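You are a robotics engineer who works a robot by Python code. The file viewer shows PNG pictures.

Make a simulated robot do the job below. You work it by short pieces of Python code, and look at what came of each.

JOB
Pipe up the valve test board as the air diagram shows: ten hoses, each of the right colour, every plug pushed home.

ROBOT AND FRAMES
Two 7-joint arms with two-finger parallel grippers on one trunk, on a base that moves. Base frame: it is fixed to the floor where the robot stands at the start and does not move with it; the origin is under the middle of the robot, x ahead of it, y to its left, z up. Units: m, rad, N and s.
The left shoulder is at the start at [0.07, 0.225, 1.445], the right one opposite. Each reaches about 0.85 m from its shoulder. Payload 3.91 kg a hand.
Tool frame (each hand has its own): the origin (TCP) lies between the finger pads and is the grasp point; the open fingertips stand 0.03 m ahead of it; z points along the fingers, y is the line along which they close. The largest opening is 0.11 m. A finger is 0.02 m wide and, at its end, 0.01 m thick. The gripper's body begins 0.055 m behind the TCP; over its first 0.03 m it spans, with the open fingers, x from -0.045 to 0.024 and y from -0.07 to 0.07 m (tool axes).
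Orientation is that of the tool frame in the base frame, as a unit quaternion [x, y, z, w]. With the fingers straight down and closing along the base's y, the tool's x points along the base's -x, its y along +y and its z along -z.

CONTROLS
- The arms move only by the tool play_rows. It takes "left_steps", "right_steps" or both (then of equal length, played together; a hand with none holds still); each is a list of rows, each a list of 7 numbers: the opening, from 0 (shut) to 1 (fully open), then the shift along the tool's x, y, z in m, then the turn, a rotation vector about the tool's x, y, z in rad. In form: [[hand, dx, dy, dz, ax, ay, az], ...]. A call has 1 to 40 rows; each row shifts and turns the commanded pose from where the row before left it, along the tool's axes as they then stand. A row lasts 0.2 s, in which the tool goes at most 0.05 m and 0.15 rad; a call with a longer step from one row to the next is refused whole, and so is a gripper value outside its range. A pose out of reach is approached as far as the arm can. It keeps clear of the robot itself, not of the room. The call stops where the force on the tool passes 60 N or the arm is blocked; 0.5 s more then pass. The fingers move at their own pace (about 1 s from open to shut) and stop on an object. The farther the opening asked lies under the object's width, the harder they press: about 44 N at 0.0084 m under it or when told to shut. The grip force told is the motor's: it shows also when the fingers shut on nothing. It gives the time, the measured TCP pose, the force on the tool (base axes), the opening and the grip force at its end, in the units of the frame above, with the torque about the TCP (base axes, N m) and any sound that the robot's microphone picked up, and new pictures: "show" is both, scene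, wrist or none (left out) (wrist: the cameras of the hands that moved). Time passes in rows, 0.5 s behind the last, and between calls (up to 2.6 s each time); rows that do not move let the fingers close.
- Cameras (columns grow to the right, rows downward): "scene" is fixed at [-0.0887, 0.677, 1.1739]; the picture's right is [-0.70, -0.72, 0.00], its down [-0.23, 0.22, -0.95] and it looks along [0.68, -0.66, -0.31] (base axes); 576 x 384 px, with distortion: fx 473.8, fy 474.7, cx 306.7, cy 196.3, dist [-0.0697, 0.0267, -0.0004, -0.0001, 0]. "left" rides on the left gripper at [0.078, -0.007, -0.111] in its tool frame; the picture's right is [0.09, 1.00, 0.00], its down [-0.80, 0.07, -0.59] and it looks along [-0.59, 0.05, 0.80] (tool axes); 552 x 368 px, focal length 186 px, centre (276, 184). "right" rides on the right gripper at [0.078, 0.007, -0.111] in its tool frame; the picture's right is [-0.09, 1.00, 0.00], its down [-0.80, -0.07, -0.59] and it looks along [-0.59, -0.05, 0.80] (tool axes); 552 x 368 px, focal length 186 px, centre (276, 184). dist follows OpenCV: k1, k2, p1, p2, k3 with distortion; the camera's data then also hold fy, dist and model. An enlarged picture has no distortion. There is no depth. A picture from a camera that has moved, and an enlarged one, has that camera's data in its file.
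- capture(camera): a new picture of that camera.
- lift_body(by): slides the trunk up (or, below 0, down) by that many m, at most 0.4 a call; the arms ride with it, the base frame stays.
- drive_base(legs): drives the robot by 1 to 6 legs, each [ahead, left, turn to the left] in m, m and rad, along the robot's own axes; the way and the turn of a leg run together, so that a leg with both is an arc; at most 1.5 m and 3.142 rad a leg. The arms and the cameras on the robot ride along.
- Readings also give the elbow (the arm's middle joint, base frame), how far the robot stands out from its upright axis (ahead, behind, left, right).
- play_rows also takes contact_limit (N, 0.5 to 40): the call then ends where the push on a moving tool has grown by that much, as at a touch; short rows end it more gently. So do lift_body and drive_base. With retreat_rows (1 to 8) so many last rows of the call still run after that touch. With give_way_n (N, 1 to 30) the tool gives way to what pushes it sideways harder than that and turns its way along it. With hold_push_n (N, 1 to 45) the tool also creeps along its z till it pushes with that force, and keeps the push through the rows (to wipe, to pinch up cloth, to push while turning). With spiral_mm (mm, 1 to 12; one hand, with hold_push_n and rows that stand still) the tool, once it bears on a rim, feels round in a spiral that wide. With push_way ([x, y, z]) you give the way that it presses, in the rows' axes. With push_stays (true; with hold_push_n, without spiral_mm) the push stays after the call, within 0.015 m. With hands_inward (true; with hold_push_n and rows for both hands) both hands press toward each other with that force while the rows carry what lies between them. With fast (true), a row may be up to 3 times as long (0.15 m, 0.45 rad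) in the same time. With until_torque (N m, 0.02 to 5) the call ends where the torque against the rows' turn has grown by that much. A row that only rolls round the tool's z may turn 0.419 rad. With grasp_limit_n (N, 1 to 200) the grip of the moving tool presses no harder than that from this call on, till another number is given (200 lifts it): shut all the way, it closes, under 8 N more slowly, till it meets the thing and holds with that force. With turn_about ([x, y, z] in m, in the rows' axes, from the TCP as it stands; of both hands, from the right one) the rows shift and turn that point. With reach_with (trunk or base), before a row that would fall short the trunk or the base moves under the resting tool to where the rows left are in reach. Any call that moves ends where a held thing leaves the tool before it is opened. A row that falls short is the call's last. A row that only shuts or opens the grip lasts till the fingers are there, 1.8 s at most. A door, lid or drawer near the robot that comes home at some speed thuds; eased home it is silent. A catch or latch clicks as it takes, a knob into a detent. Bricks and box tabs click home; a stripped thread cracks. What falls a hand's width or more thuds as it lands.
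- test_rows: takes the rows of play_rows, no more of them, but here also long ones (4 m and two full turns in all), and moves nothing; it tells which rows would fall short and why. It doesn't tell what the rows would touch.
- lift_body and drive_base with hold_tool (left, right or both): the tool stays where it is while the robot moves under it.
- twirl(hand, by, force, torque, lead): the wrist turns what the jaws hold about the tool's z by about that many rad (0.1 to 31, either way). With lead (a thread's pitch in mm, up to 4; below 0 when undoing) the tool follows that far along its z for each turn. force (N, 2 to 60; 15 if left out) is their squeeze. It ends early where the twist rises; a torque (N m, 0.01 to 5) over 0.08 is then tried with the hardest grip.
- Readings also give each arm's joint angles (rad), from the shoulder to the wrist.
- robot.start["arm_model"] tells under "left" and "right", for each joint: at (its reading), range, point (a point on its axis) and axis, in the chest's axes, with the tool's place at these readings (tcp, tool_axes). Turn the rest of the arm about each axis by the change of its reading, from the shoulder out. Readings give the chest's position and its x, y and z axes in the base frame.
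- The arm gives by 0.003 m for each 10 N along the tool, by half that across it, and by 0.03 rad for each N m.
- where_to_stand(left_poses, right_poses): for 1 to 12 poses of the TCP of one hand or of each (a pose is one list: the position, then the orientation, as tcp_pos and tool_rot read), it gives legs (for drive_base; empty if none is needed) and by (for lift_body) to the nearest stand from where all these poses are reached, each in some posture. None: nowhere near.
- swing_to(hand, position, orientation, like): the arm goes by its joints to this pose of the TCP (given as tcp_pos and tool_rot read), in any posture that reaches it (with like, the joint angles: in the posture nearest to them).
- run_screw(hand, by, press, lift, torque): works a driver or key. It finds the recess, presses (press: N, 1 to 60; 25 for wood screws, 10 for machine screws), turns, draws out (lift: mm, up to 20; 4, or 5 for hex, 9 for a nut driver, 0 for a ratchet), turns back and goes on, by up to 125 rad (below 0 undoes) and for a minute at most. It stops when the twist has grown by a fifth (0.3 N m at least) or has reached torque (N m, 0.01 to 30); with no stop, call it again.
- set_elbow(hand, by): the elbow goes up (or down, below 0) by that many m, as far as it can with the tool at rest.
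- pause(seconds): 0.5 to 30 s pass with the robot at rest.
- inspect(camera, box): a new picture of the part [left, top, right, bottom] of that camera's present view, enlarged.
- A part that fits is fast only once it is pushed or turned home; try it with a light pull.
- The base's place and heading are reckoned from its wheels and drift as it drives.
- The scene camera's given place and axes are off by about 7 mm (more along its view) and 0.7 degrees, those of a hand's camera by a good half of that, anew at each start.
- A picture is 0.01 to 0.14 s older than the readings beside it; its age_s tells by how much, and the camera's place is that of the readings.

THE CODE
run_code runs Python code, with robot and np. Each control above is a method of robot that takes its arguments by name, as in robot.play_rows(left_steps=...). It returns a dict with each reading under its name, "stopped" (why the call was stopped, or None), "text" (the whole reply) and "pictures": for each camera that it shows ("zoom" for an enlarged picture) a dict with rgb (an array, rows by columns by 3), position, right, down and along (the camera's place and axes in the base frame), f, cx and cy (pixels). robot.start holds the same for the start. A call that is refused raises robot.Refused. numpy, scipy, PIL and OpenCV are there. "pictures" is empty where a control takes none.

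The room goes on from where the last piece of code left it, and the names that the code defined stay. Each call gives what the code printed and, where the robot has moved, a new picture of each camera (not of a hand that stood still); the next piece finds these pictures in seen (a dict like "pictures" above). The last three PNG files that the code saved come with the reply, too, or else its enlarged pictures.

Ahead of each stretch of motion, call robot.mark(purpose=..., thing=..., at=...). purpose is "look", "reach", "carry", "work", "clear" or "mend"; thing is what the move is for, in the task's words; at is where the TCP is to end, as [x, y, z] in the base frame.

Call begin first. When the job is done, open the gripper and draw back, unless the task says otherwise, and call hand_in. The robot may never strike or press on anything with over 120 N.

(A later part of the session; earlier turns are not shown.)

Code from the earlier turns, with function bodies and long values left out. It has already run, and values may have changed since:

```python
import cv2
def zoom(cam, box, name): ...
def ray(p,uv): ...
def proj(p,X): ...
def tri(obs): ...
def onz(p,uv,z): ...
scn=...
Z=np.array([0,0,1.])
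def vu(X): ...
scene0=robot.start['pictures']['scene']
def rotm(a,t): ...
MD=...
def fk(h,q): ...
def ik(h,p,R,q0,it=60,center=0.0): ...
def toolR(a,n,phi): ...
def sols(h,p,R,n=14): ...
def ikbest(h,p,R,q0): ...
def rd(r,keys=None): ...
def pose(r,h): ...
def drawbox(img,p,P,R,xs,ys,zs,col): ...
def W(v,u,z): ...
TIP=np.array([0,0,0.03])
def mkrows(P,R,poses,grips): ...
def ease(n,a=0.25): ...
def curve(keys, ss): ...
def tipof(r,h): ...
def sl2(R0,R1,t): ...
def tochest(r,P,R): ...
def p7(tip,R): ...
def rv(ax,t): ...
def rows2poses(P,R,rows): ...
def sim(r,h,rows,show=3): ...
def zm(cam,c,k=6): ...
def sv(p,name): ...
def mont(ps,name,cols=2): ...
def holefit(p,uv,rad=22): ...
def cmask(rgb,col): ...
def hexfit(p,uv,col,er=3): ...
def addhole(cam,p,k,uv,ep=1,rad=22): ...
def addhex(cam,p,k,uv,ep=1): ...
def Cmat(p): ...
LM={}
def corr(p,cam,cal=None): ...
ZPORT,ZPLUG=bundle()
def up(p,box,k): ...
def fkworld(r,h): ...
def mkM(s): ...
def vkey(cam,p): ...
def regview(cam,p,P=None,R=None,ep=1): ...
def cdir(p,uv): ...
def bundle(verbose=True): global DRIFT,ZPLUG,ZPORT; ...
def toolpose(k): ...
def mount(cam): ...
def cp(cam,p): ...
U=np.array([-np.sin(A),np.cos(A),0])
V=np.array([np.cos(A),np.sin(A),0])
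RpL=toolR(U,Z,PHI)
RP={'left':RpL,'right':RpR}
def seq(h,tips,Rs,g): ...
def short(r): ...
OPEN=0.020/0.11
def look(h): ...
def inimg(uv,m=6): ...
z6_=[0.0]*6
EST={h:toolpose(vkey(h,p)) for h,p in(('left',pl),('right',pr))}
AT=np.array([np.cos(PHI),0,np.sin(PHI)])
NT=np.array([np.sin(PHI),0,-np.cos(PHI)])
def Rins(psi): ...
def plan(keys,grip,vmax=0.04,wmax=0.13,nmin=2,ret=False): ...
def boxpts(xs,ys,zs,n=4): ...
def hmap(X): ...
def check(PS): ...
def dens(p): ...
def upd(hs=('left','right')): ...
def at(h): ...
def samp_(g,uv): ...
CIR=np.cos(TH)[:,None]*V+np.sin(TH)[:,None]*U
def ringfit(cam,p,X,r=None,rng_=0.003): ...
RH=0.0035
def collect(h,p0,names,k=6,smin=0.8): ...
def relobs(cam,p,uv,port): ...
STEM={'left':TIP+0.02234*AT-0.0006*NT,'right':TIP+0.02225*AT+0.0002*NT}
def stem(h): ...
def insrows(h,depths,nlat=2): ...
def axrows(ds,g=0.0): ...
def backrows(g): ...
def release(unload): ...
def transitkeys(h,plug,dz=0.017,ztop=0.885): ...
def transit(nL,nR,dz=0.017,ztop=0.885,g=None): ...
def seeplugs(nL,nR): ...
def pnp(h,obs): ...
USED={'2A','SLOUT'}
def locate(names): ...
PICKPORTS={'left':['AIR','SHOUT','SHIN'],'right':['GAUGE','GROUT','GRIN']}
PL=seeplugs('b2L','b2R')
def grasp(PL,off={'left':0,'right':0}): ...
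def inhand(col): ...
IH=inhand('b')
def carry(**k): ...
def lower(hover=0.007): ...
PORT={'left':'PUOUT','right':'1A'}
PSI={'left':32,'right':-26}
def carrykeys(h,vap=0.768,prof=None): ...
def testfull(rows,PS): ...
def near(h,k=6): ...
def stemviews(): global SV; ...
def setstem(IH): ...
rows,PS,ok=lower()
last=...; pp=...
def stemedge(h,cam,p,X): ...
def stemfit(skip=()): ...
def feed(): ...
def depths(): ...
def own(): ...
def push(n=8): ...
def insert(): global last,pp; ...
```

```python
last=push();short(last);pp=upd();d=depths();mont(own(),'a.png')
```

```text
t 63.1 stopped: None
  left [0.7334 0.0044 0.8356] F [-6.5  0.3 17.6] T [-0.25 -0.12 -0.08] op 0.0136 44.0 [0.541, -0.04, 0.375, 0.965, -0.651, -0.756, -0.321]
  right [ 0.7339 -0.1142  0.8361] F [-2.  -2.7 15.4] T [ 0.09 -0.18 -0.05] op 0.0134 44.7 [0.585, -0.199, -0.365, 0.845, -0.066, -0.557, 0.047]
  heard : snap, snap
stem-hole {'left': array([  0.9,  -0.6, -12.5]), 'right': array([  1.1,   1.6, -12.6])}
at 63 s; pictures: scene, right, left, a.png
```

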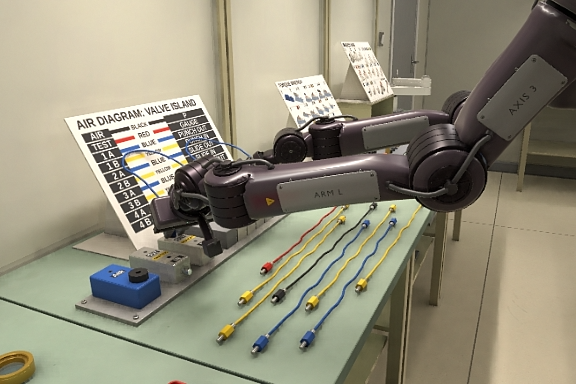

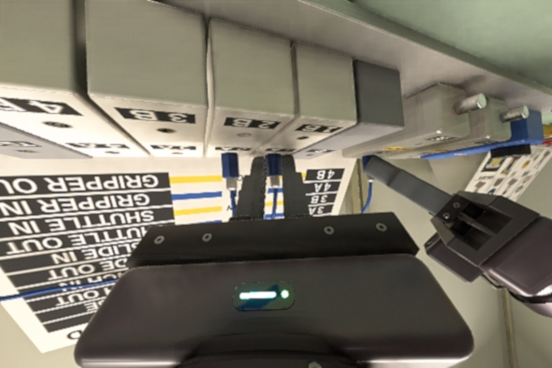

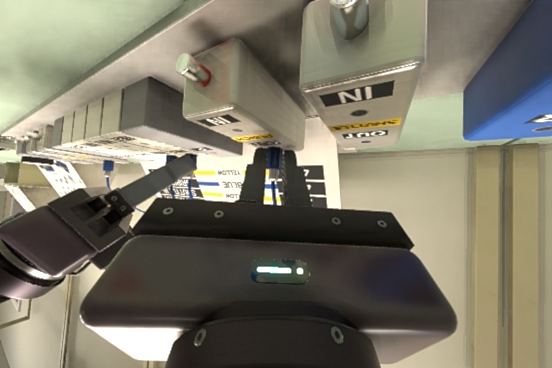

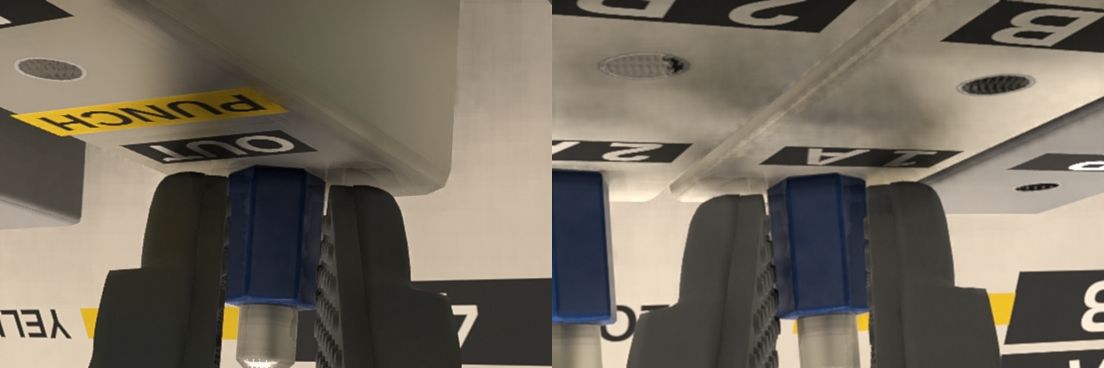

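```python
def seated():
    ims=[]
    for h in PSI:
        c=cp(h,pp[h]);p=zm(h,proj(c,LM[PORT[h]]+0.01*Z)[0],6);c=cp(h,p);im=p['rgb'].copy()
        q,s,_=None,None,None
        ims.append(im)
    return ims
def letgo():
    global last,pp
    un={}
    for h in PSI:
        d=min(0.0135,max(0,last[h+'_wrist_force'][2])/1350+0.001);un[h]=[-d/3]*3
    last=release(un);short(last);pp=upd();USED.update(PORT.values())
    mont(seated()+[zm('scene',(215,185),2.2)],'a.png')
letgo()
rows,PS,ok=transit('r1L','r1R')
```

```text
t 65.5 stopped: None
  left [0.7142 0.0164 0.8625] F [0.7 0.5 0.8] T [ 0.   -0.04  0.  ] op 0.0204 0.0 [0.464, -0.072, 0.414, 1.19, -0.752, -0.894, -0.218]
  right [ 0.7133 -0.1265  0.8597] F [-0.6 -0.1 -0.3] T [-0.03  0.01 -0.01] op 0.0207 0.0 [0.464, -0.152, -0.368, 1.126, -0.094, -0.731, 0.054]
21
left body clear mm [76, 83, 92, 104, 116, 135, 148, 157, 156, 165, 160, 150, 138, 125, 110, 94, 79, 71, 66, 64, 62]
right body clear mm [74, 80, 91, 103, 125, 142, 148, 157, 156, 151, 159, 148, 137, 125, 110, 94, 79, 71, 66, 64, 63]
hands apart mm [85, 87, 91, 97, 106, 117, 130, 141, 139, 135, 125, 115, 105, 92, 78, 73, 63, 57, 57, 57, 57]
every row is in reach
at 66 s; pictures: scene, right, left, a.png
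```

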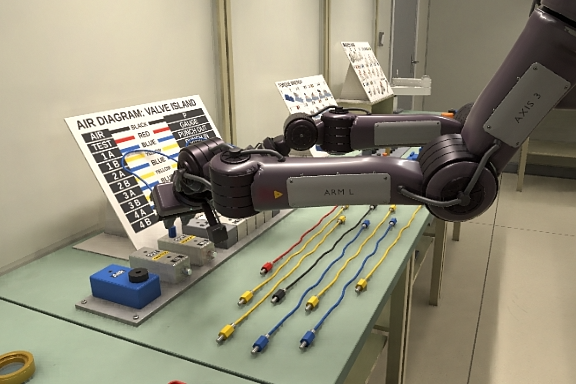

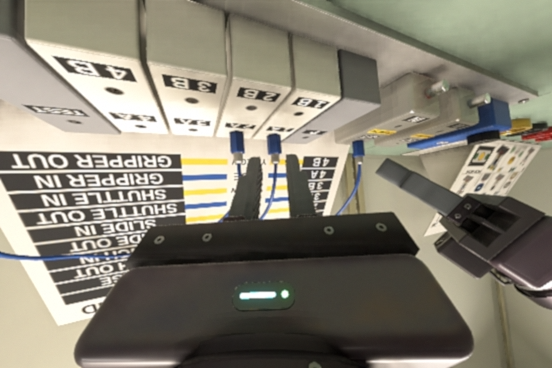

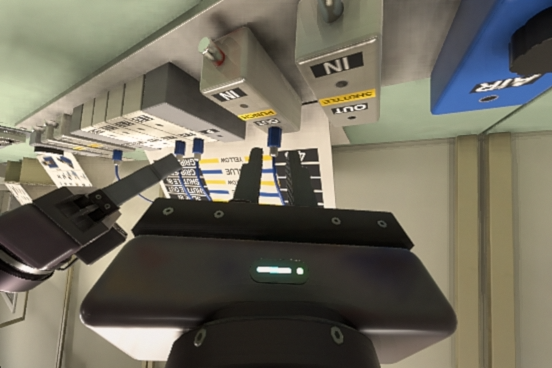

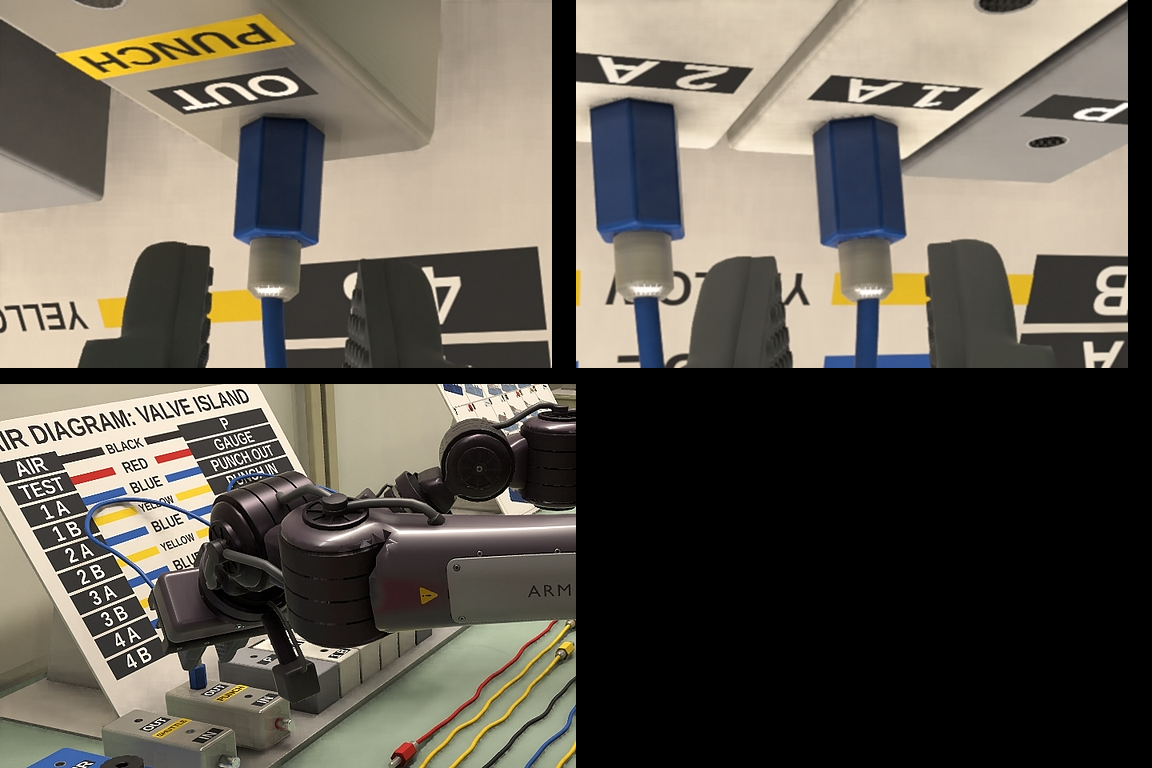

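```python
def goplugs(nL,nR,name):
    global last,pp,PL
    robot.mark(purpose='reach',thing='both plugs of the %s hose'%name,at=(LM[nL]-RpL@TIP).tolist())
    last=robot.play_rows(**rows);short(last);pp=upd();locate(PICKPORTS);PL=seeplugs(nL,nR)
def seeplugs(nL,nR):
    out={};ims=[]
    for h,n in(('left',nL),('right',nR)):
        uv=proj(cp(h,pp[h]),LM[n])[0];p=zm(h,uv,6);c=cp(h,p);q,hull=hexfit(p,proj(c,LM[n])[0],n[0],er=4)
        X=onz(c,q,ZPLUG);out[h]=X;im=p['rgb'].copy();cv2.polylines(im,[hull],True,(0,255,0))
        a=RP[h]@AT
        for sg in(-1,1):   # where the fingertips will land
            F=np.array([X+sg*y*V+x*a-0.005*Z for y,x in((0.0103,-0.012),(0.0203,-0.012),(0.0203,0.0),(0.0103,0.0))])
            cv2.polylines(im,[np.round(proj(c,F)).astype(np.int32)],True,(255,0,255))
        ims.append(im)
        print(h,n,'plug',vu(X),'vs map',(vu(X-LM[n])*1000).round(1),'from tip',((vu(X)-at(h))*1000).round(1))
    mont(ims,'a.png');return out
goplugs('r1L','r1R','red')
```

```text
t 73.3 stopped: None
  left [ 0.5479 -0.0211  0.8051] F [ 0.4  0.4 -0.2] T [0.01 0.01 0.01] op 0.0204 0.1 [1.33, -0.332, -2.524, 0.548, -1.47, 0.206, 0.967]
  right [ 0.5517 -0.5016  0.805 ] F [-0.   0.5  0.5] T [-0.01  0.04  0.  ] op 0.0207 0.1 [0.513, 0.349, -0.51, 1.204, -0.693, -1.798, -0.595]
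left pnp ['SHOUT', 'SHIN'] [ 0.1  0.2  0.1  0.1 -0.   0.1] cost 0.1
right pnp ['GAUGE', 'GROUT', 'GRIN'] [ 0.9  0.2  0.2  0.2 -0.1 -0.1] cost 1.3
left r1L plug [ 0.5483 -0.0212  0.7878] vs map [-0.2  0.   0. ] from tip [ -0.    0.1 -17.6]
right r1R plug [ 0.5539 -0.5015  0.7878] vs map [-0.6  0.1  0. ] from tip [  1.2  -0.5 -17.7]
at 73 s; pictures: scene, right, left, b.png, a.png
```

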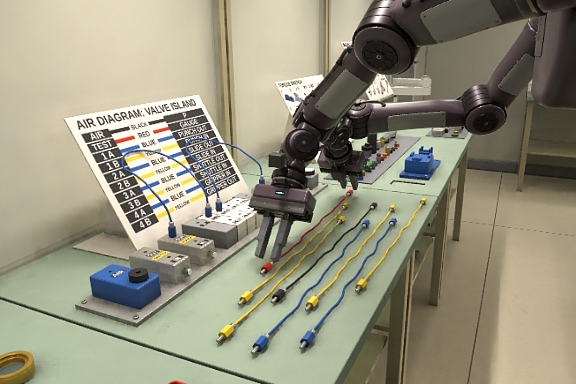

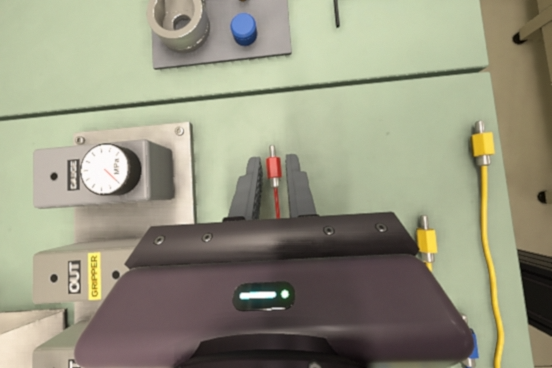

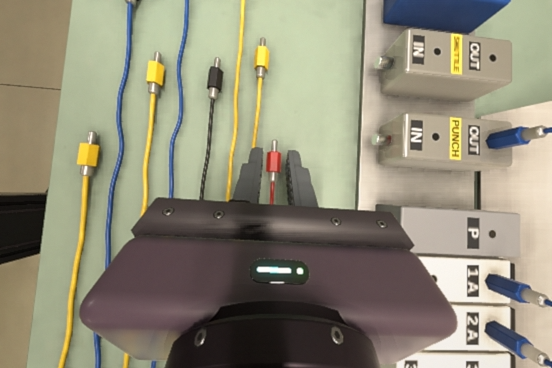

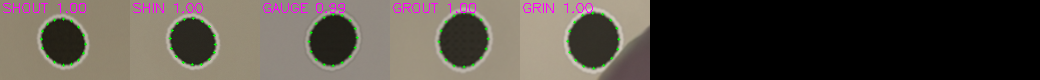

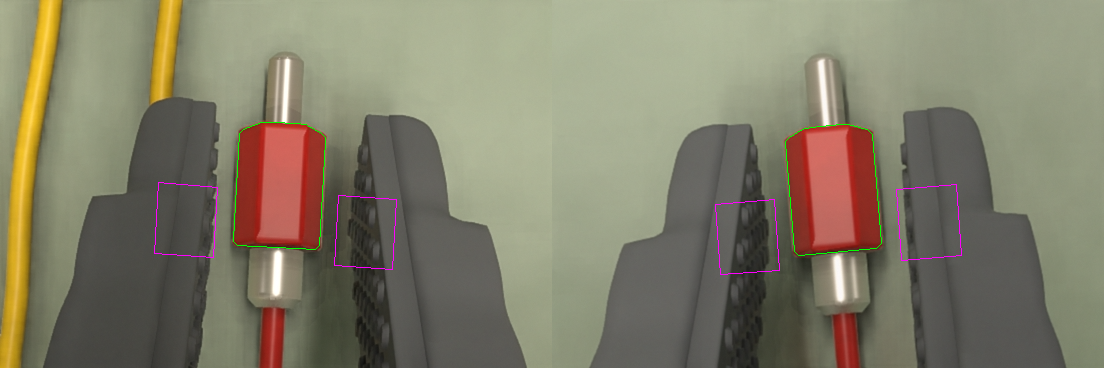

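```python
def grasprows(PL,off={'left':0,'right':0}):
    rows={};end={}
    for h in PL:
        t0_=EST[h][0]+EST[h][1]@TIP;c=PL[h]+off[h]*V-0.0002*(RP[h]@AT)-0.0003*Z;tips=[]
        for w,fz in[(0.8,0.2),(1,0.55),(1,0.85),(1,1),(1,1)]:
            p=t0_*(1-w)+c*w;p[2]=t0_[2]*(1-fz)+c[2]*fz;tips.append(p)
        rows[h+'_steps']=seq(h,tips,RP[h],OPEN)+[[0.0]+z6_];end[h]=(c-RP[h]@TIP,RP[h])
    return rows,end
def pretest(off={'left':0,'right':0},**k):
    global EST
    g,end=grasprows(PL,off);keep=EST;EST=end
    try:
        rows,PS=plan({h:carrykeys(h,**k) for h in('left','right')},{'left':0,'right':0},wmax=0.14,ret=True)
    finally: EST=keep
    ex_={}
    for h in PS:
        P,R=PS[h][-1];R1=Rins(PSI[h]);ps=curve([(0,P+R@TIP,R),(1,LM[PORT[h]]-0.008*Z,R1)],np.linspace(0,1,7)[1:])
        ex_[h+'_steps']=g[h+'_steps'][:4]+rows[h+'_steps']+mkrows(P,R,ps,[0]*6)
    t=robot.test_rows(**ex_)['text'];print('4 +',len(rows['left_steps']),'+ 6:',t);return t.startswith('every')
PORT={'left':'TEST','right':'GAUGE'}
for pl_,pr_,vap in[(28,-25,0.755),(35,-25,0.745),(28,0,0.755)]:
    PSI={'left':pl_,'right':pr_};print(PSI,vap);pretest(vap=vap)
print(last['chest position'],last['trunk travel left (down, up)'])
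```

```text
{'left': 28, 'right': -25} 0.755
4 + 22 + 6: left hand would fall short: row 1 (row 1: joint 3, 5 at its end (1 is at the shoulder); short by 0.005 m and 0.017 rad; another posture of the arm reaches the last pose; with reach_with the robot looks for a place from which the rows are in reach)
{'left': 35, 'right': -25} 0.745
4 + 22 + 6: left hand would fall short: row 1 (row 1: joint 3, 5 at its end (1 is at the shoulder); short by 0.005 m and 0.017 rad; another posture of the arm reaches the last pose; with reach_with the robot looks for a place from which the rows are in reach)
{'left': 28, 'right': 0} 0.755
4 + 25 + 6: left hand would fall short: row 1 (row 1: joint 3, 5 at its end (1 is at the shoulder); short by 0.005 m and 0.017 rad; another posture of the arm reaches the last pose; with reach_with the robot looks for a place from which the rows are in reach)
[0.0766, -0.1584, 1.2658] [-0.761, 0.179]
at 73 s; pictures: scene
```

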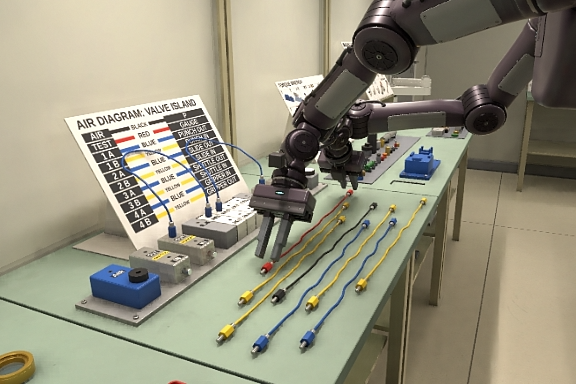

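```python
def manifold(h,P,R,q0,steps=60,sign=1):
    p,Rc=tochest(last,P,R);m=MD[h];keep=m['rng'].copy();m['rng']=keep*0+np.array([-9,9]);out=[];q=np.array(q0);prev=None
    try:
        for i in range(steps):
            q,e=ik(h,p,Rc,q);pp_,RR,Pj,Ax=fk(h,q);J=np.vstack([np.cross(Ax,pp_-Pj).T,Ax.T]);n=np.linalg.svd(J)[2][-1]
            if prev is None: n=n*np.sign(n[2])*sign
            else: n=n*np.sign(n@prev)
            prev=n;out.append((q.copy(),Pj[3],np.minimum(q-keep[:,0],keep[:,1]-q).min()));q=q+0.1*n
    finally: m['rng']=keep
    return out
P,R=EST['left']
off_=fkworld(last,'left')[0]-P
for q,el,mg in manifold('left',P+off_,R,last['left_joint angles'],70)[::3]: print(q.round(2),el.round(3),round(mg,2))
for H in(1.265,1.3,1.33):
    p,Rc=tochest(last,PL['left']-RpL@TIP+off_,RpL);p[2]+=1.2658-H
    print(H,ikbest('left',p,Rc,np.array([0.6,0.2,-0.7,1.0,-0.3,-1.8,-0.8])))
```

```text
[ 1.33 -0.34 -2.53  0.54 -1.47  0.21  0.96] [ 0.332  0.116 -0.082] -0.01
[ 1.28 -0.31 -2.35  0.46 -1.53  0.02  0.88] [ 0.331  0.121 -0.093] -0.07
[ 1.24 -0.29 -2.15  0.39 -1.57 -0.18  0.81] [ 0.329  0.124 -0.101] -0.11
[ 1.21 -0.27 -1.96  0.33 -1.6  -0.39  0.76] [ 0.328  0.127 -0.107] -0.13
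[ 1.18 -0.25 -1.76  0.3  -1.61 -0.6   0.72] [ 0.327  0.131 -0.111] -0.14
[ 1.15 -0.23 -1.55  0.28 -1.62 -0.81  0.68] [ 0.327  0.137 -0.116] -0.15
[ 1.12 -0.21 -1.35  0.27 -1.62 -1.03  0.64] [ 0.327  0.143 -0.121] -0.15
[ 1.08 -0.19 -1.14  0.27 -1.62 -1.24  0.61] [ 0.326  0.15  -0.128] -0.15
[ 1.04 -0.18 -0.94  0.29 -1.61 -1.45  0.57] [ 0.323  0.157 -0.138] -0.14
[ 0.98 -0.16 -0.74  0.33 -1.6  -1.66  0.52] [ 0.318  0.164 -0.15 ] -0.13
[ 0.91 -0.15 -0.56  0.41 -1.56 -1.85  0.45] [ 0.308  0.169 -0.167] -0.1
[ 0.82 -0.14 -0.45  0.55 -1.47 -1.98  0.32] [ 0.293  0.176 -0.188] 0.0
[ 0.74 -0.1  -0.46  0.7  -1.3  -1.99  0.14] [ 0.279  0.186 -0.206] 0.02
[ 0.69 -0.06 -0.52  0.82 -1.11 -1.97 -0.03] [ 0.269  0.197 -0.219] 0.04
[ 0.65 -0.02 -0.58  0.92 -0.91 -1.94 -0.21] [ 0.261  0.208 -0.227] 0.06
[ 0.63  0.02 -0.66  0.99 -0.7  -1.93 -0.39] [ 0.255  0.218 -0.232] 0.08
[ 0.62  0.05 -0.73  1.04 -0.48 -1.91 -0.56] [ 0.252  0.227 -0.235] 0.1
[ 0.62  0.08 -0.81  1.07 -0.25 -1.9  -0.74] [ 0.251  0.234 -0.235] 0.1
[ 0.63  0.1  -0.9   1.09 -0.02 -1.9  -0.91] [ 0.253  0.239 -0.234] 0.11
[ 0.65  0.1  -0.98  1.08  0.21 -1.9  -1.09] [ 0.256  0.24  -0.231] 0.1
[ 0.68  0.1  -1.06  1.05  0.43 -1.91 -1.26] [ 0.261  0.239 -0.227] 0.1
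[ 0.71  0.09 -1.15  1.    0.65 -1.92 -1.44] [ 0.267  0.233 -0.222] 0.08
[ 0.74  0.06 -1.22  0.94  0.87 -1.94 -1.61] [ 0.273  0.224 -0.216] 0.07
[ 0.77  0.02 -1.29  0.84  1.07 -1.96 -1.79] [ 0.279  0.211 -0.21 ] 0.04
1.265 (array([ 0.6397,  0.0734, -0.9199,  1.0111,  0.0095, -1.8602, -0.9208]), np.float64(7.757935485506954e-06), np.float64(0.14688584612066724))
1.3 (array([ 0.6691, -0.0431, -1.0785,  0.7438,  0.6748, -1.7363, -1.4519]), np.float64(3.183619098724668e-06), np.float64(0.2708205184903527))
1.33 (array([ 0.6994, -0.0345, -0.9014,  0.6637, -0.3643, -1.6391, -0.5453]), np.float64(1.3674124265985529e-06), np.float64(0.3669312266022414))
at 73 s; pictures: none, as the robot has not moved
```

```python
def pretest2(**k):
    global EST
    g,end=grasprows(PL);keep=EST;EST=end
    try: rows,PS=plan({h:carrykeys(h,**k) for h in('left','right')},{'left':0,'right':0},wmax=0.14,ret=True)
    finally: EST=keep
    ex_={}
    for h in PS:
        P,R=PS[h][-1];R1=Rins(PSI[h]);ps=curve([(0,P+R@TIP,R),(1,LM[PORT[h]]-0.008*Z,R1)],np.linspace(0,1,7)[1:])
        ex_[h+'_steps']=rows[h+'_steps']+mkrows(P,R,ps,[0]*6)
    t=robot.test_rows(**ex_)['text'];print(len(rows['left_steps']),'+ 6:',t);return ex_
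PSI={'left':28,'right':-25}
ex_=pretest2(vap=0.755)
sim(last,'left',ex_['left_steps'],2);
for rw in ([[OPEN]+z6_],axrows([0.001]),mkrows(*EST['left'],[(EST['left'][0]-0.0175*Z,EST['left'][1])],[OPEN]),mkrows(*EST['left'],[(EST['left'][0]+0.001*V,EST['left'][1])],[OPEN])):
    print(robot.test_rows(left_steps=rw)['text'])
```

```text
22 + 6: every row is in reach
   1 [ 1.37 -0.31 -2.54  0.63 -1.44  0.23  1.01] 0.005
   3 [ 1.44 -0.31 -2.54  0.7  -1.44  0.27  1.06] 0.001
   5 [ 1.56 -0.25 -2.44  0.86 -1.42  0.27  1.16] 0.0
   7 [ 1.69 -0.09 -2.26  1.07 -1.35  0.22  1.36] 0.0
   9 [ 1.75  0.02 -2.13  1.15 -1.27  0.19  1.52] 0.0
   11 [ 1.76  0.12 -2.02  1.21 -1.16  0.12  1.68] 0.0
   13 [ 1.74  0.19 -1.94  1.22 -1.02  0.04  1.8 ] 0.0
   15 [ 1.68  0.22 -1.88  1.21 -0.85 -0.07  1.91] 0.0
   17 [ 1.62  0.17 -1.85  1.11 -0.73 -0.12  1.95] 0.0
   19 [ 1.57  0.1  -1.84  1.   -0.65 -0.14  1.96] 0.0
   21 [ 1.54  0.06 -1.83  0.93 -0.6  -0.15  1.97] 0.0
   23 [ 1.5   0.05 -1.85  0.91 -0.53 -0.18  1.96] 0.0
   25 [ 1.41  0.04 -1.91  0.89 -0.41 -0.22  1.92] 0.0
   27 [ 1.31  0.   -1.96  0.82 -0.29 -0.24  1.88] 0.0
   28 [ 1.26 -0.03 -1.99  0.76 -0.23 -0.24  1.86] 0.0
every row is in reach
every row is in reach
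left hand would fall short: row 1 (row 1: joint 3, 5 at its end (1 is at the shoulder); short by 0.009 m and 0.017 rad; another posture of the arm reaches the last pose; with reach_with the robot looks for a place from which the rows are in reach)
every row is in reach
at 73 s; pictures: scene
```

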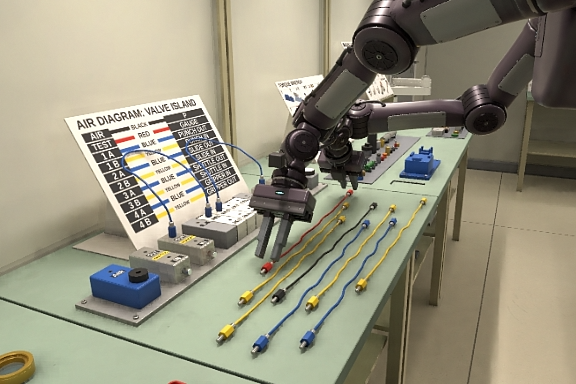

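```python
last=robot.lift_body(by=-0.0178,contact_limit=4);short(last);print(last['chest position']);pp=upd();locate(PICKPORTS);PL=seeplugs('r1L','r1R')
```

```text
t 75.3 stopped: the force on the tool changed by as much as was asked; the commanded pose is now the measured one
  left [ 0.5484 -0.02    0.7888] F [0.3 1.1 2.4] T [ 0.07  0.04 -0.03] op 0.0204 0.1 [1.342, -0.337, -2.545, 0.562, -1.468, 0.23, 0.974]
  right [ 0.5533 -0.5015  0.7873] F [-0.2  0.1 -0.8] T [0.01 0.01 0.  ] op 0.0207 0.1 [0.513, 0.351, -0.503, 1.211, -0.705, -1.799, -0.595]
[0.0766, -0.1582, 1.248]
left pnp ['SHOUT', 'SHIN'] [ 0.2  0.   0.3  0.2 -0.2 -0.2] cost 0.3
right pnp ['GAUGE', 'GROUT', 'GRIN'] [-0.1  0.4  0.8  0.2 -0.4  0.2] cost 1.3
left r1L plug [ 0.5489 -0.0209  0.7878] vs map [0.4 0.3 0. ] from tip [-0.1  0.1 -1.9]
right r1R plug [ 0.5543 -0.5017  0.7878] vs map [-0.2  0.   0. ] from tip [ 0.8 -1.2 -0.6]
at 75 s; pictures: scene, right, left, b.png, a.png
```

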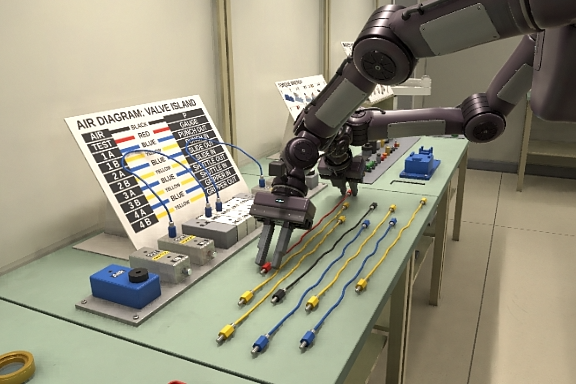

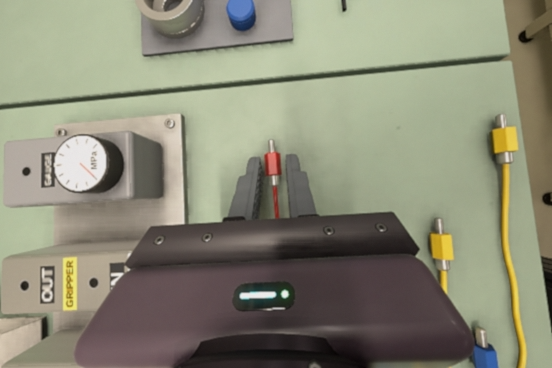

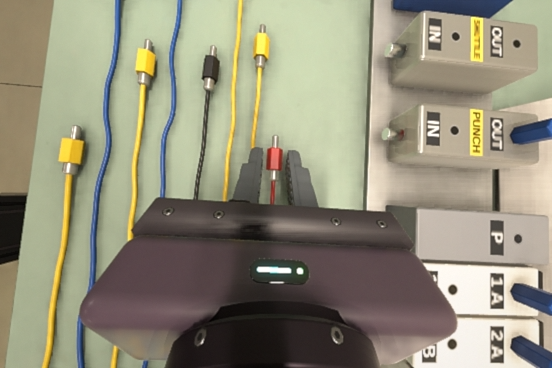

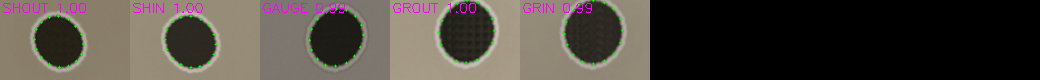

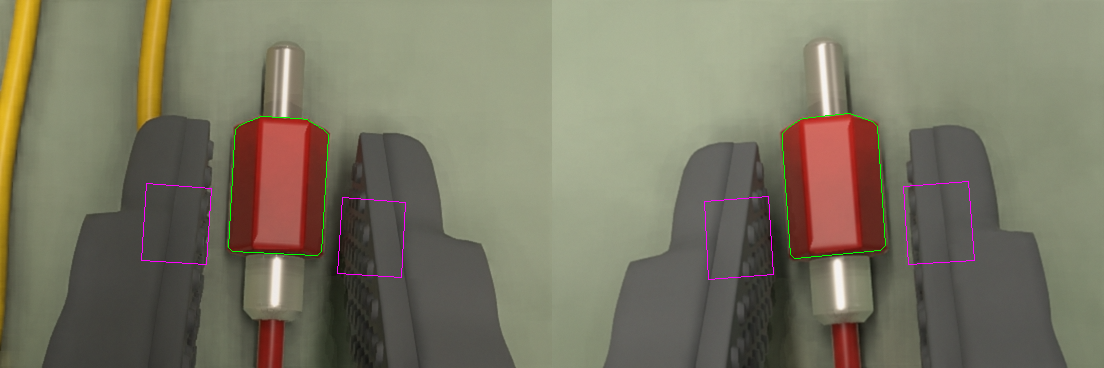

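```python
rows={}
for h,dv in(('left',0.0012*V-0.0017*Z),('right',0.0008*V-0.0008*U-0.0008*Z)):
    P,R=EST[h];rows[h+'_steps']=mkrows(P,R,[(P+dv,R)],[OPEN])+[[0.0]+z6_]
print(robot.test_rows(**rows)['text'])
last=robot.play_rows(**rows);short(last);pp=upd();locate(PICKPORTS);IH=inhand('r')
rows,PS,ok=carry(vap=0.755);ok=ok and testfull(rows,PS)
```

```text
every row is in reach
t 76.3 stopped: None
  left [ 0.5479 -0.0201  0.7883] F [-1.8 -0.   5.4] T [0.04 0.13 0.01] op 0.0134 43.8 [1.34, -0.335, -2.543, 0.562, -1.464, 0.232, 0.972]
  right [ 0.5535 -0.5027  0.7856] F [ 0.3 -0.   0.5] T [ 0.    0.01 -0.02] op 0.0132 44.6 [0.518, 0.351, -0.508, 1.201, -0.703, -1.792, -0.595]
left pnp ['SHOUT', 'SHIN'] [-0.3  0.  -0.1 -0.  -0.   0.2] cost 0.2
right pnp ['GAUGE', 'GROUT', 'GRIN'] [-0.1  1.   0.7  0.2 -0.4  0.5] cost 2.1
left hex centre in hand a,y [ 0.17 -0.  ] n by height -1.2
right hex centre in hand a,y [ 0.86 -0.01] n by height 0.53
22
left body clear mm [51, 58, 68, 82, 100, 124, 148, 168, 186, 181, 194, 202, 204, 205, 198, 191, 187, 184, 181, 178, 176, 175]
right body clear mm [49, 56, 66, 79, 98, 122, 146, 166, 185, 182, 195, 193, 199, 212, 204, 199, 187, 179, 177, 165, 164, 163]
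hands apart mm [60, 60, 61, 61, 68, 89, 109, 130, 152, 177, 204, 223, 234, 228, 221, 212, 202, 192, 184, 178, 174, 172]
every row is in reach
full: every row is in reach
at 76 s; pictures: scene, right, left, b.png, a.png
```

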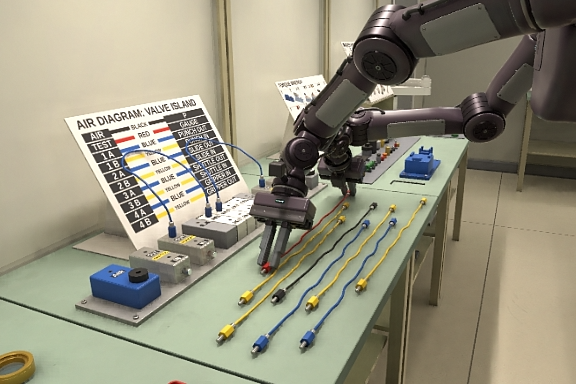

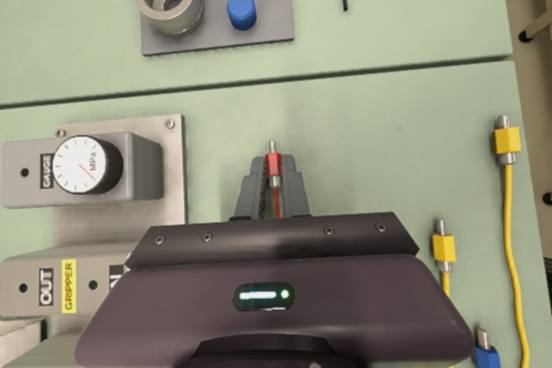

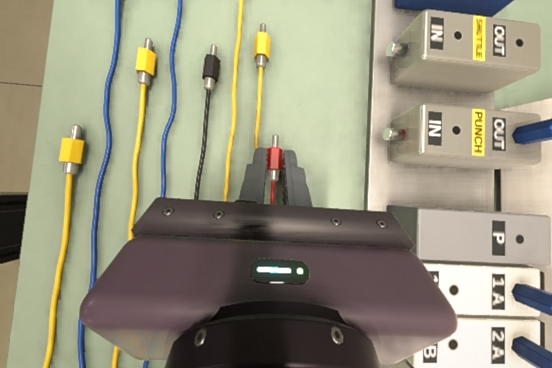

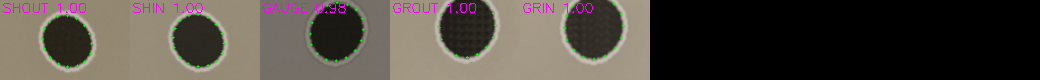

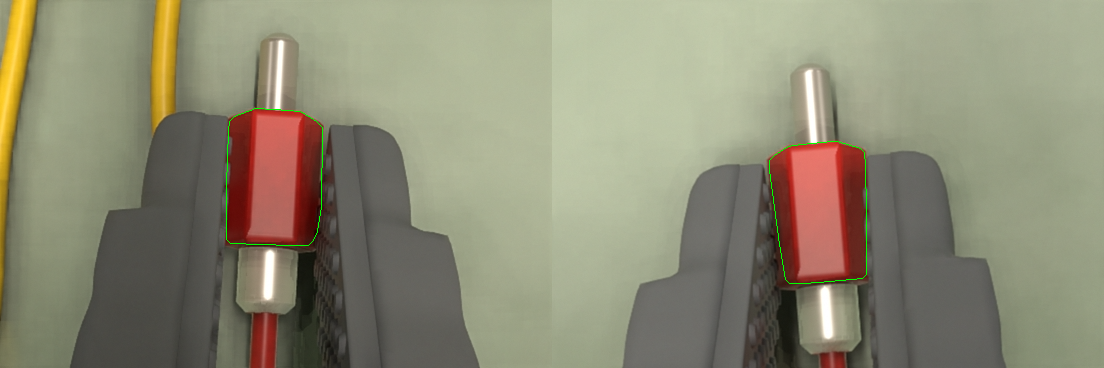

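```python
def docarry(name):
    global last,pp
    robot.mark(purpose='carry',thing='%s hose to %s and %s'%(name,PORT['left'],PORT['right']),at=(LM[PORT['left']]+0.03*Z-Rins(PSI['left'])@TIP).tolist())
    last=robot.play_rows(**rows);short(last);pp=upd();sv(zm('scene',(235,165),2.2),'a.png')
if ok: docarry('red')
```

```text
t 81.7 stopped: None
  left [ 0.7548 -0.2647  0.9613] F [-0.5 -0.   0.7] T [0.02 0.01 0.  ] op 0.0134 43.7 [1.531, 0.061, -1.815, 0.932, -0.597, -0.178, 1.962]
  right [ 0.7543 -0.5044  0.962 ] F [-0.4  0.5 -0.3] T [-0.   -0.01  0.02] op 0.0132 44.4 [0.855, -0.105, 0.813, 1.143, -0.367, -1.368, -0.73]
at 82 s; pictures: scene, right, left, a.png
```

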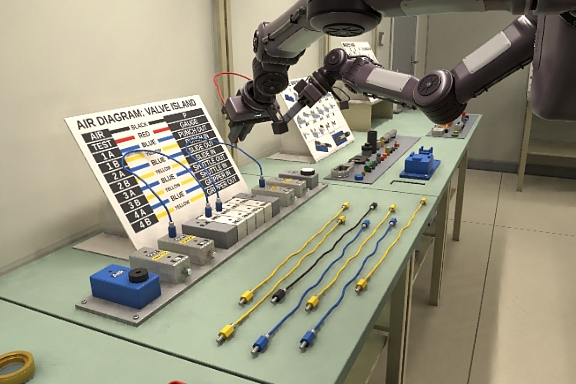

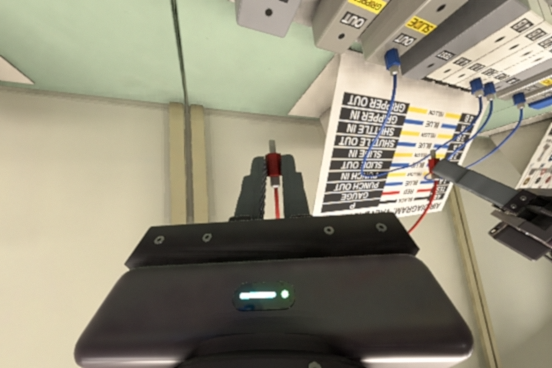

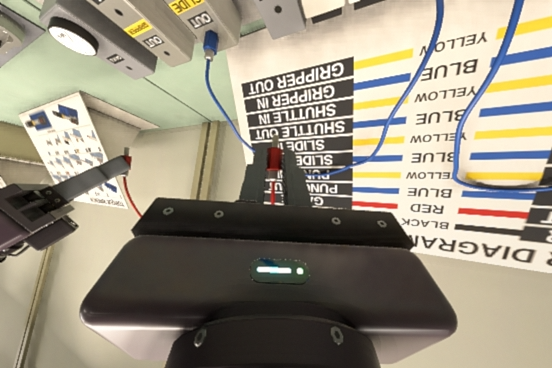

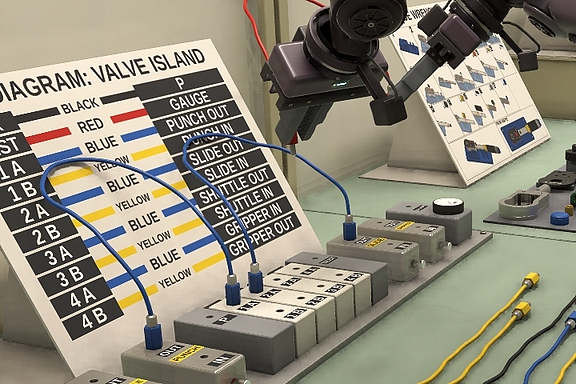

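```python
def setstem(IH): 
    for h in IH: STEM[h]=TIP+(IH[h][0]+0.0219)*AT+(IH[h][2]-0.0008)*NT
def dolower():
    global last,pp,rows
    rows,PS,ok=lower()
    if ok:
        last=robot.play_rows(**rows);short(last);pp=upd();setstem(IH);locate({h:near(h) for h in PSI});stemviews();stemfit();stemviews()
dolower()
```

```text
6
left body clear mm [164, 140, 117, 94, 74, 65]
right body clear mm [151, 138, 114, 90, 71, 62]
hands apart mm [174, 173, 172, 172, 172, 172]
every row is in reach
t 83.4 stopped: None
  left [ 0.733  -0.2698  0.8559] F [-0.2 -1.4 -0.1] T [ 0.    0.01 -0.05] op 0.0134 43.9 [1.325, 0.042, -1.927, 0.901, -0.304, -0.305, 1.868]
  right [ 0.7336 -0.5041  0.8557] F [-0.8 -0.3  0.2] T [-0.02  0.04  0.01] op 0.0132 43.7 [0.717, -0.124, 0.958, 1.052, -0.49, -1.114, -0.838]
Traceback (most recent call last):
  File "code54", line 14, in locate
    g,c=collect(h,pp[h],[n for n in names[h] if n not in USED]);cs+=c;pnp(h,g)
        ~~~~~~~^^^^^^^^^^^^^^^^^^^^^^^^^^^^^^^^^^^^^^^^^^^^^^^^
  File "code43", line 7, in collect
    p=zm(h,proj(c0,LM[todo[0]])[0],k);c=cp(h,p);first=todo[0]
                                        ~~^^^^^
  File "code30", line 79, in cp
    P,R=toolpose(vkey(cam,p));mp,mr=mount(cam);q=dict(p);q['position']=P+R@mp;q['right'],q['down'],q['along']=(R@mr).T;q['cx']=p['cx']-.5;q['cy']=p['cy']-.5;return q
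        ~~~~~~~~^^^^^^^^^^^^^
  File "code30", line 76, in toolpose
    v=VIEWS[k];return v['P']+v['d'][:3],Rot.from_rotvec(v['d'][3:]).as_matrix()@v['R']
      ~~~~~^^^
KeyError: ('left', np.float64(0.6234), np.float64(0.0303), np.float64(0.8867))
at 84 s; pictures: scene, right, left, 350_zoom.png
```

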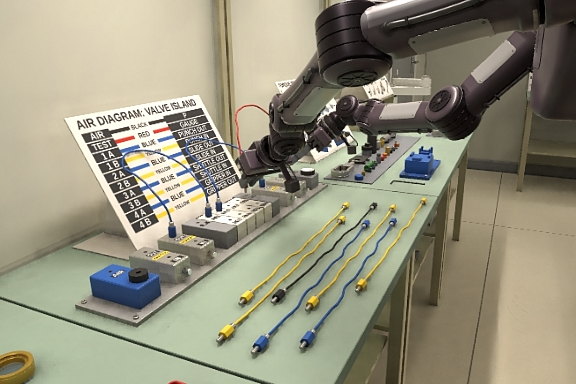

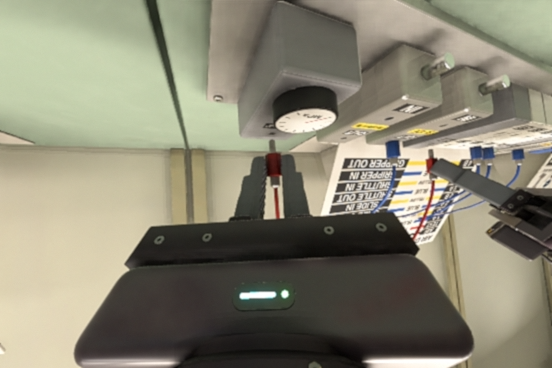

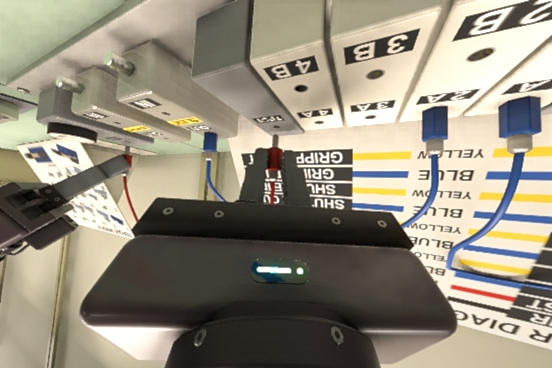

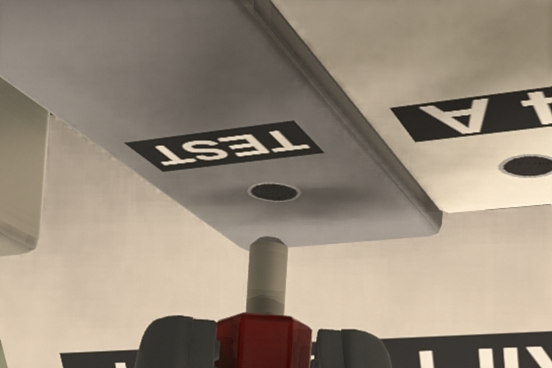

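```python
print(pp['left']['position'],pp['right']['position'])
def look(h):
    p=robot.capture(camera=h)['pictures'][h]
    for i in range(6):
        p2=robot.capture(camera=h)['pictures'][h]
        if np.allclose(p2['position'],p['position'],atol=1e-6): break
        p=p2
    regview(h,p2,*pose(last,h));return p2
pp=upd();print(pp['left']['position'],pp['right']['position'])
locate({h:near(h) for h in PSI});stemviews();stemfit();stemviews()
```

```text
[0.6234 0.0303 0.8869] [ 0.753  -0.3101  0.8854]
[0.6234 0.0303 0.8867] [ 0.7531 -0.3101  0.8853]
left pnp ['TEST', '4A', '4B', '3A', '3B', 'SLIN'] [-1.   1.  -0.3 -0.2 -0.3  0.4] cost 3.4
right pnp ['GAUGE', 'GROUT', 'GRIN', 'SLIN', '4A'] [-0.8 -0.5 -0.6  0.2  0.1  0. ] cost 2.0
left stem-hole [ 1.2 -0.5  7.6]
right stem-hole [-0.3 -0.2  5.8]
  left left off 0.25 sc 0.99 ring 0.97 [-1.   -0.04] True
  left right off 0.72 sc 0.97 ring 0.37 [ 0.01 -1.  ] False
  left scene off -0.08 sc 0.91 ring 0.81 [-0.86  0.51] True
left in hand a,y,n [22.07 -0.21 -2.47] resid [-0.4 -0.5 -0.2  0.1]
  right right off 0.45 sc 0.77 ring 0.92 [-1.    0.05] True
  right left off 0.02 sc 0.84 ring 0.73 [-0.02  1.  ] True
  right scene off 0.17 sc 0.47 ring 0.59 [-0.01  1.  ] False
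right in hand a,y,n [22.76 -0.43 -0.26] resid [-0.9  0.  -0.2  0. ]
left stem-hole [ 1.5 -0.9  7.6]
right stem-hole [-0.1 -0.6  5.8]
at 84 s; pictures: b.png, a.png
```

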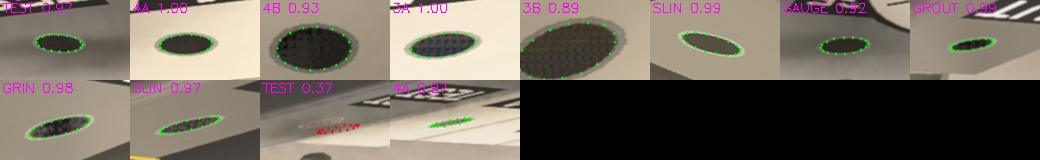

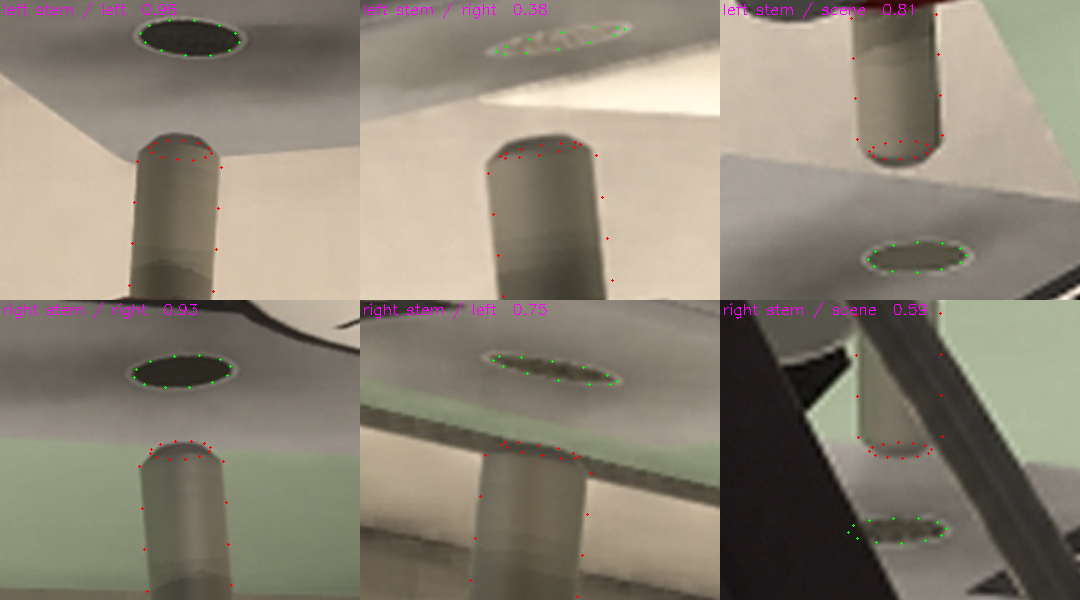

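```python
def insert():
    global last,pp
    last=feed();short(last);pp=upd();d=depths();m=own()
    if min(d.values())>1.8 and max(last[h+'_wrist_force'][2] for h in PSI)<4.8 and not last['stopped']:
        last=push();short(last);pp=upd();d=depths();m+=own()
    mont(m,'a.png')
insert()
```

```text
t 85.6 stopped: None
  left [ 0.731  -0.2666  0.8448] F [-0.   1.3  3.1] T [ 0.02 -0.05  0.01] op 0.0134 44.2 [1.299, 0.03, -1.934, 0.869, -0.279, -0.3, 1.85]
  right [ 0.7338 -0.5039  0.8451] F [-1.7  0.3  2.6] T [-0.02  0.02 -0.01] op 0.0132 44.1 [0.71, -0.112, 0.951, 1.019, -0.485, -1.082, -0.85]
stem-hole {'left': array([-0.7, -0.1, -3.2]), 'right': array([ 0.3, -0.1, -3.4])}
t 87.5 stopped: None
  left [ 0.732  -0.2665  0.8348] F [-3.1  1.9 17.6] T [-0.12 -0.31  0.01] op 0.0134 43.8 [1.258, 0.003, -1.939, 0.803, -0.232, -0.283, 1.826]
  right [ 0.7349 -0.5037  0.8352] F [-2.8  1.1 17.8] T [ 0.22 -0.23  0.06] op 0.0132 43.6 [0.712, -0.084, 0.96, 0.949, -0.49, -1.026, -0.869]
  heard : snap, snap
stem-hole {'left': array([  1.2,  -0.7, -12.7]), 'right': array([  1.6,  -0. , -13.3])}
at 88 s; pictures: scene, right, left, a.png
```

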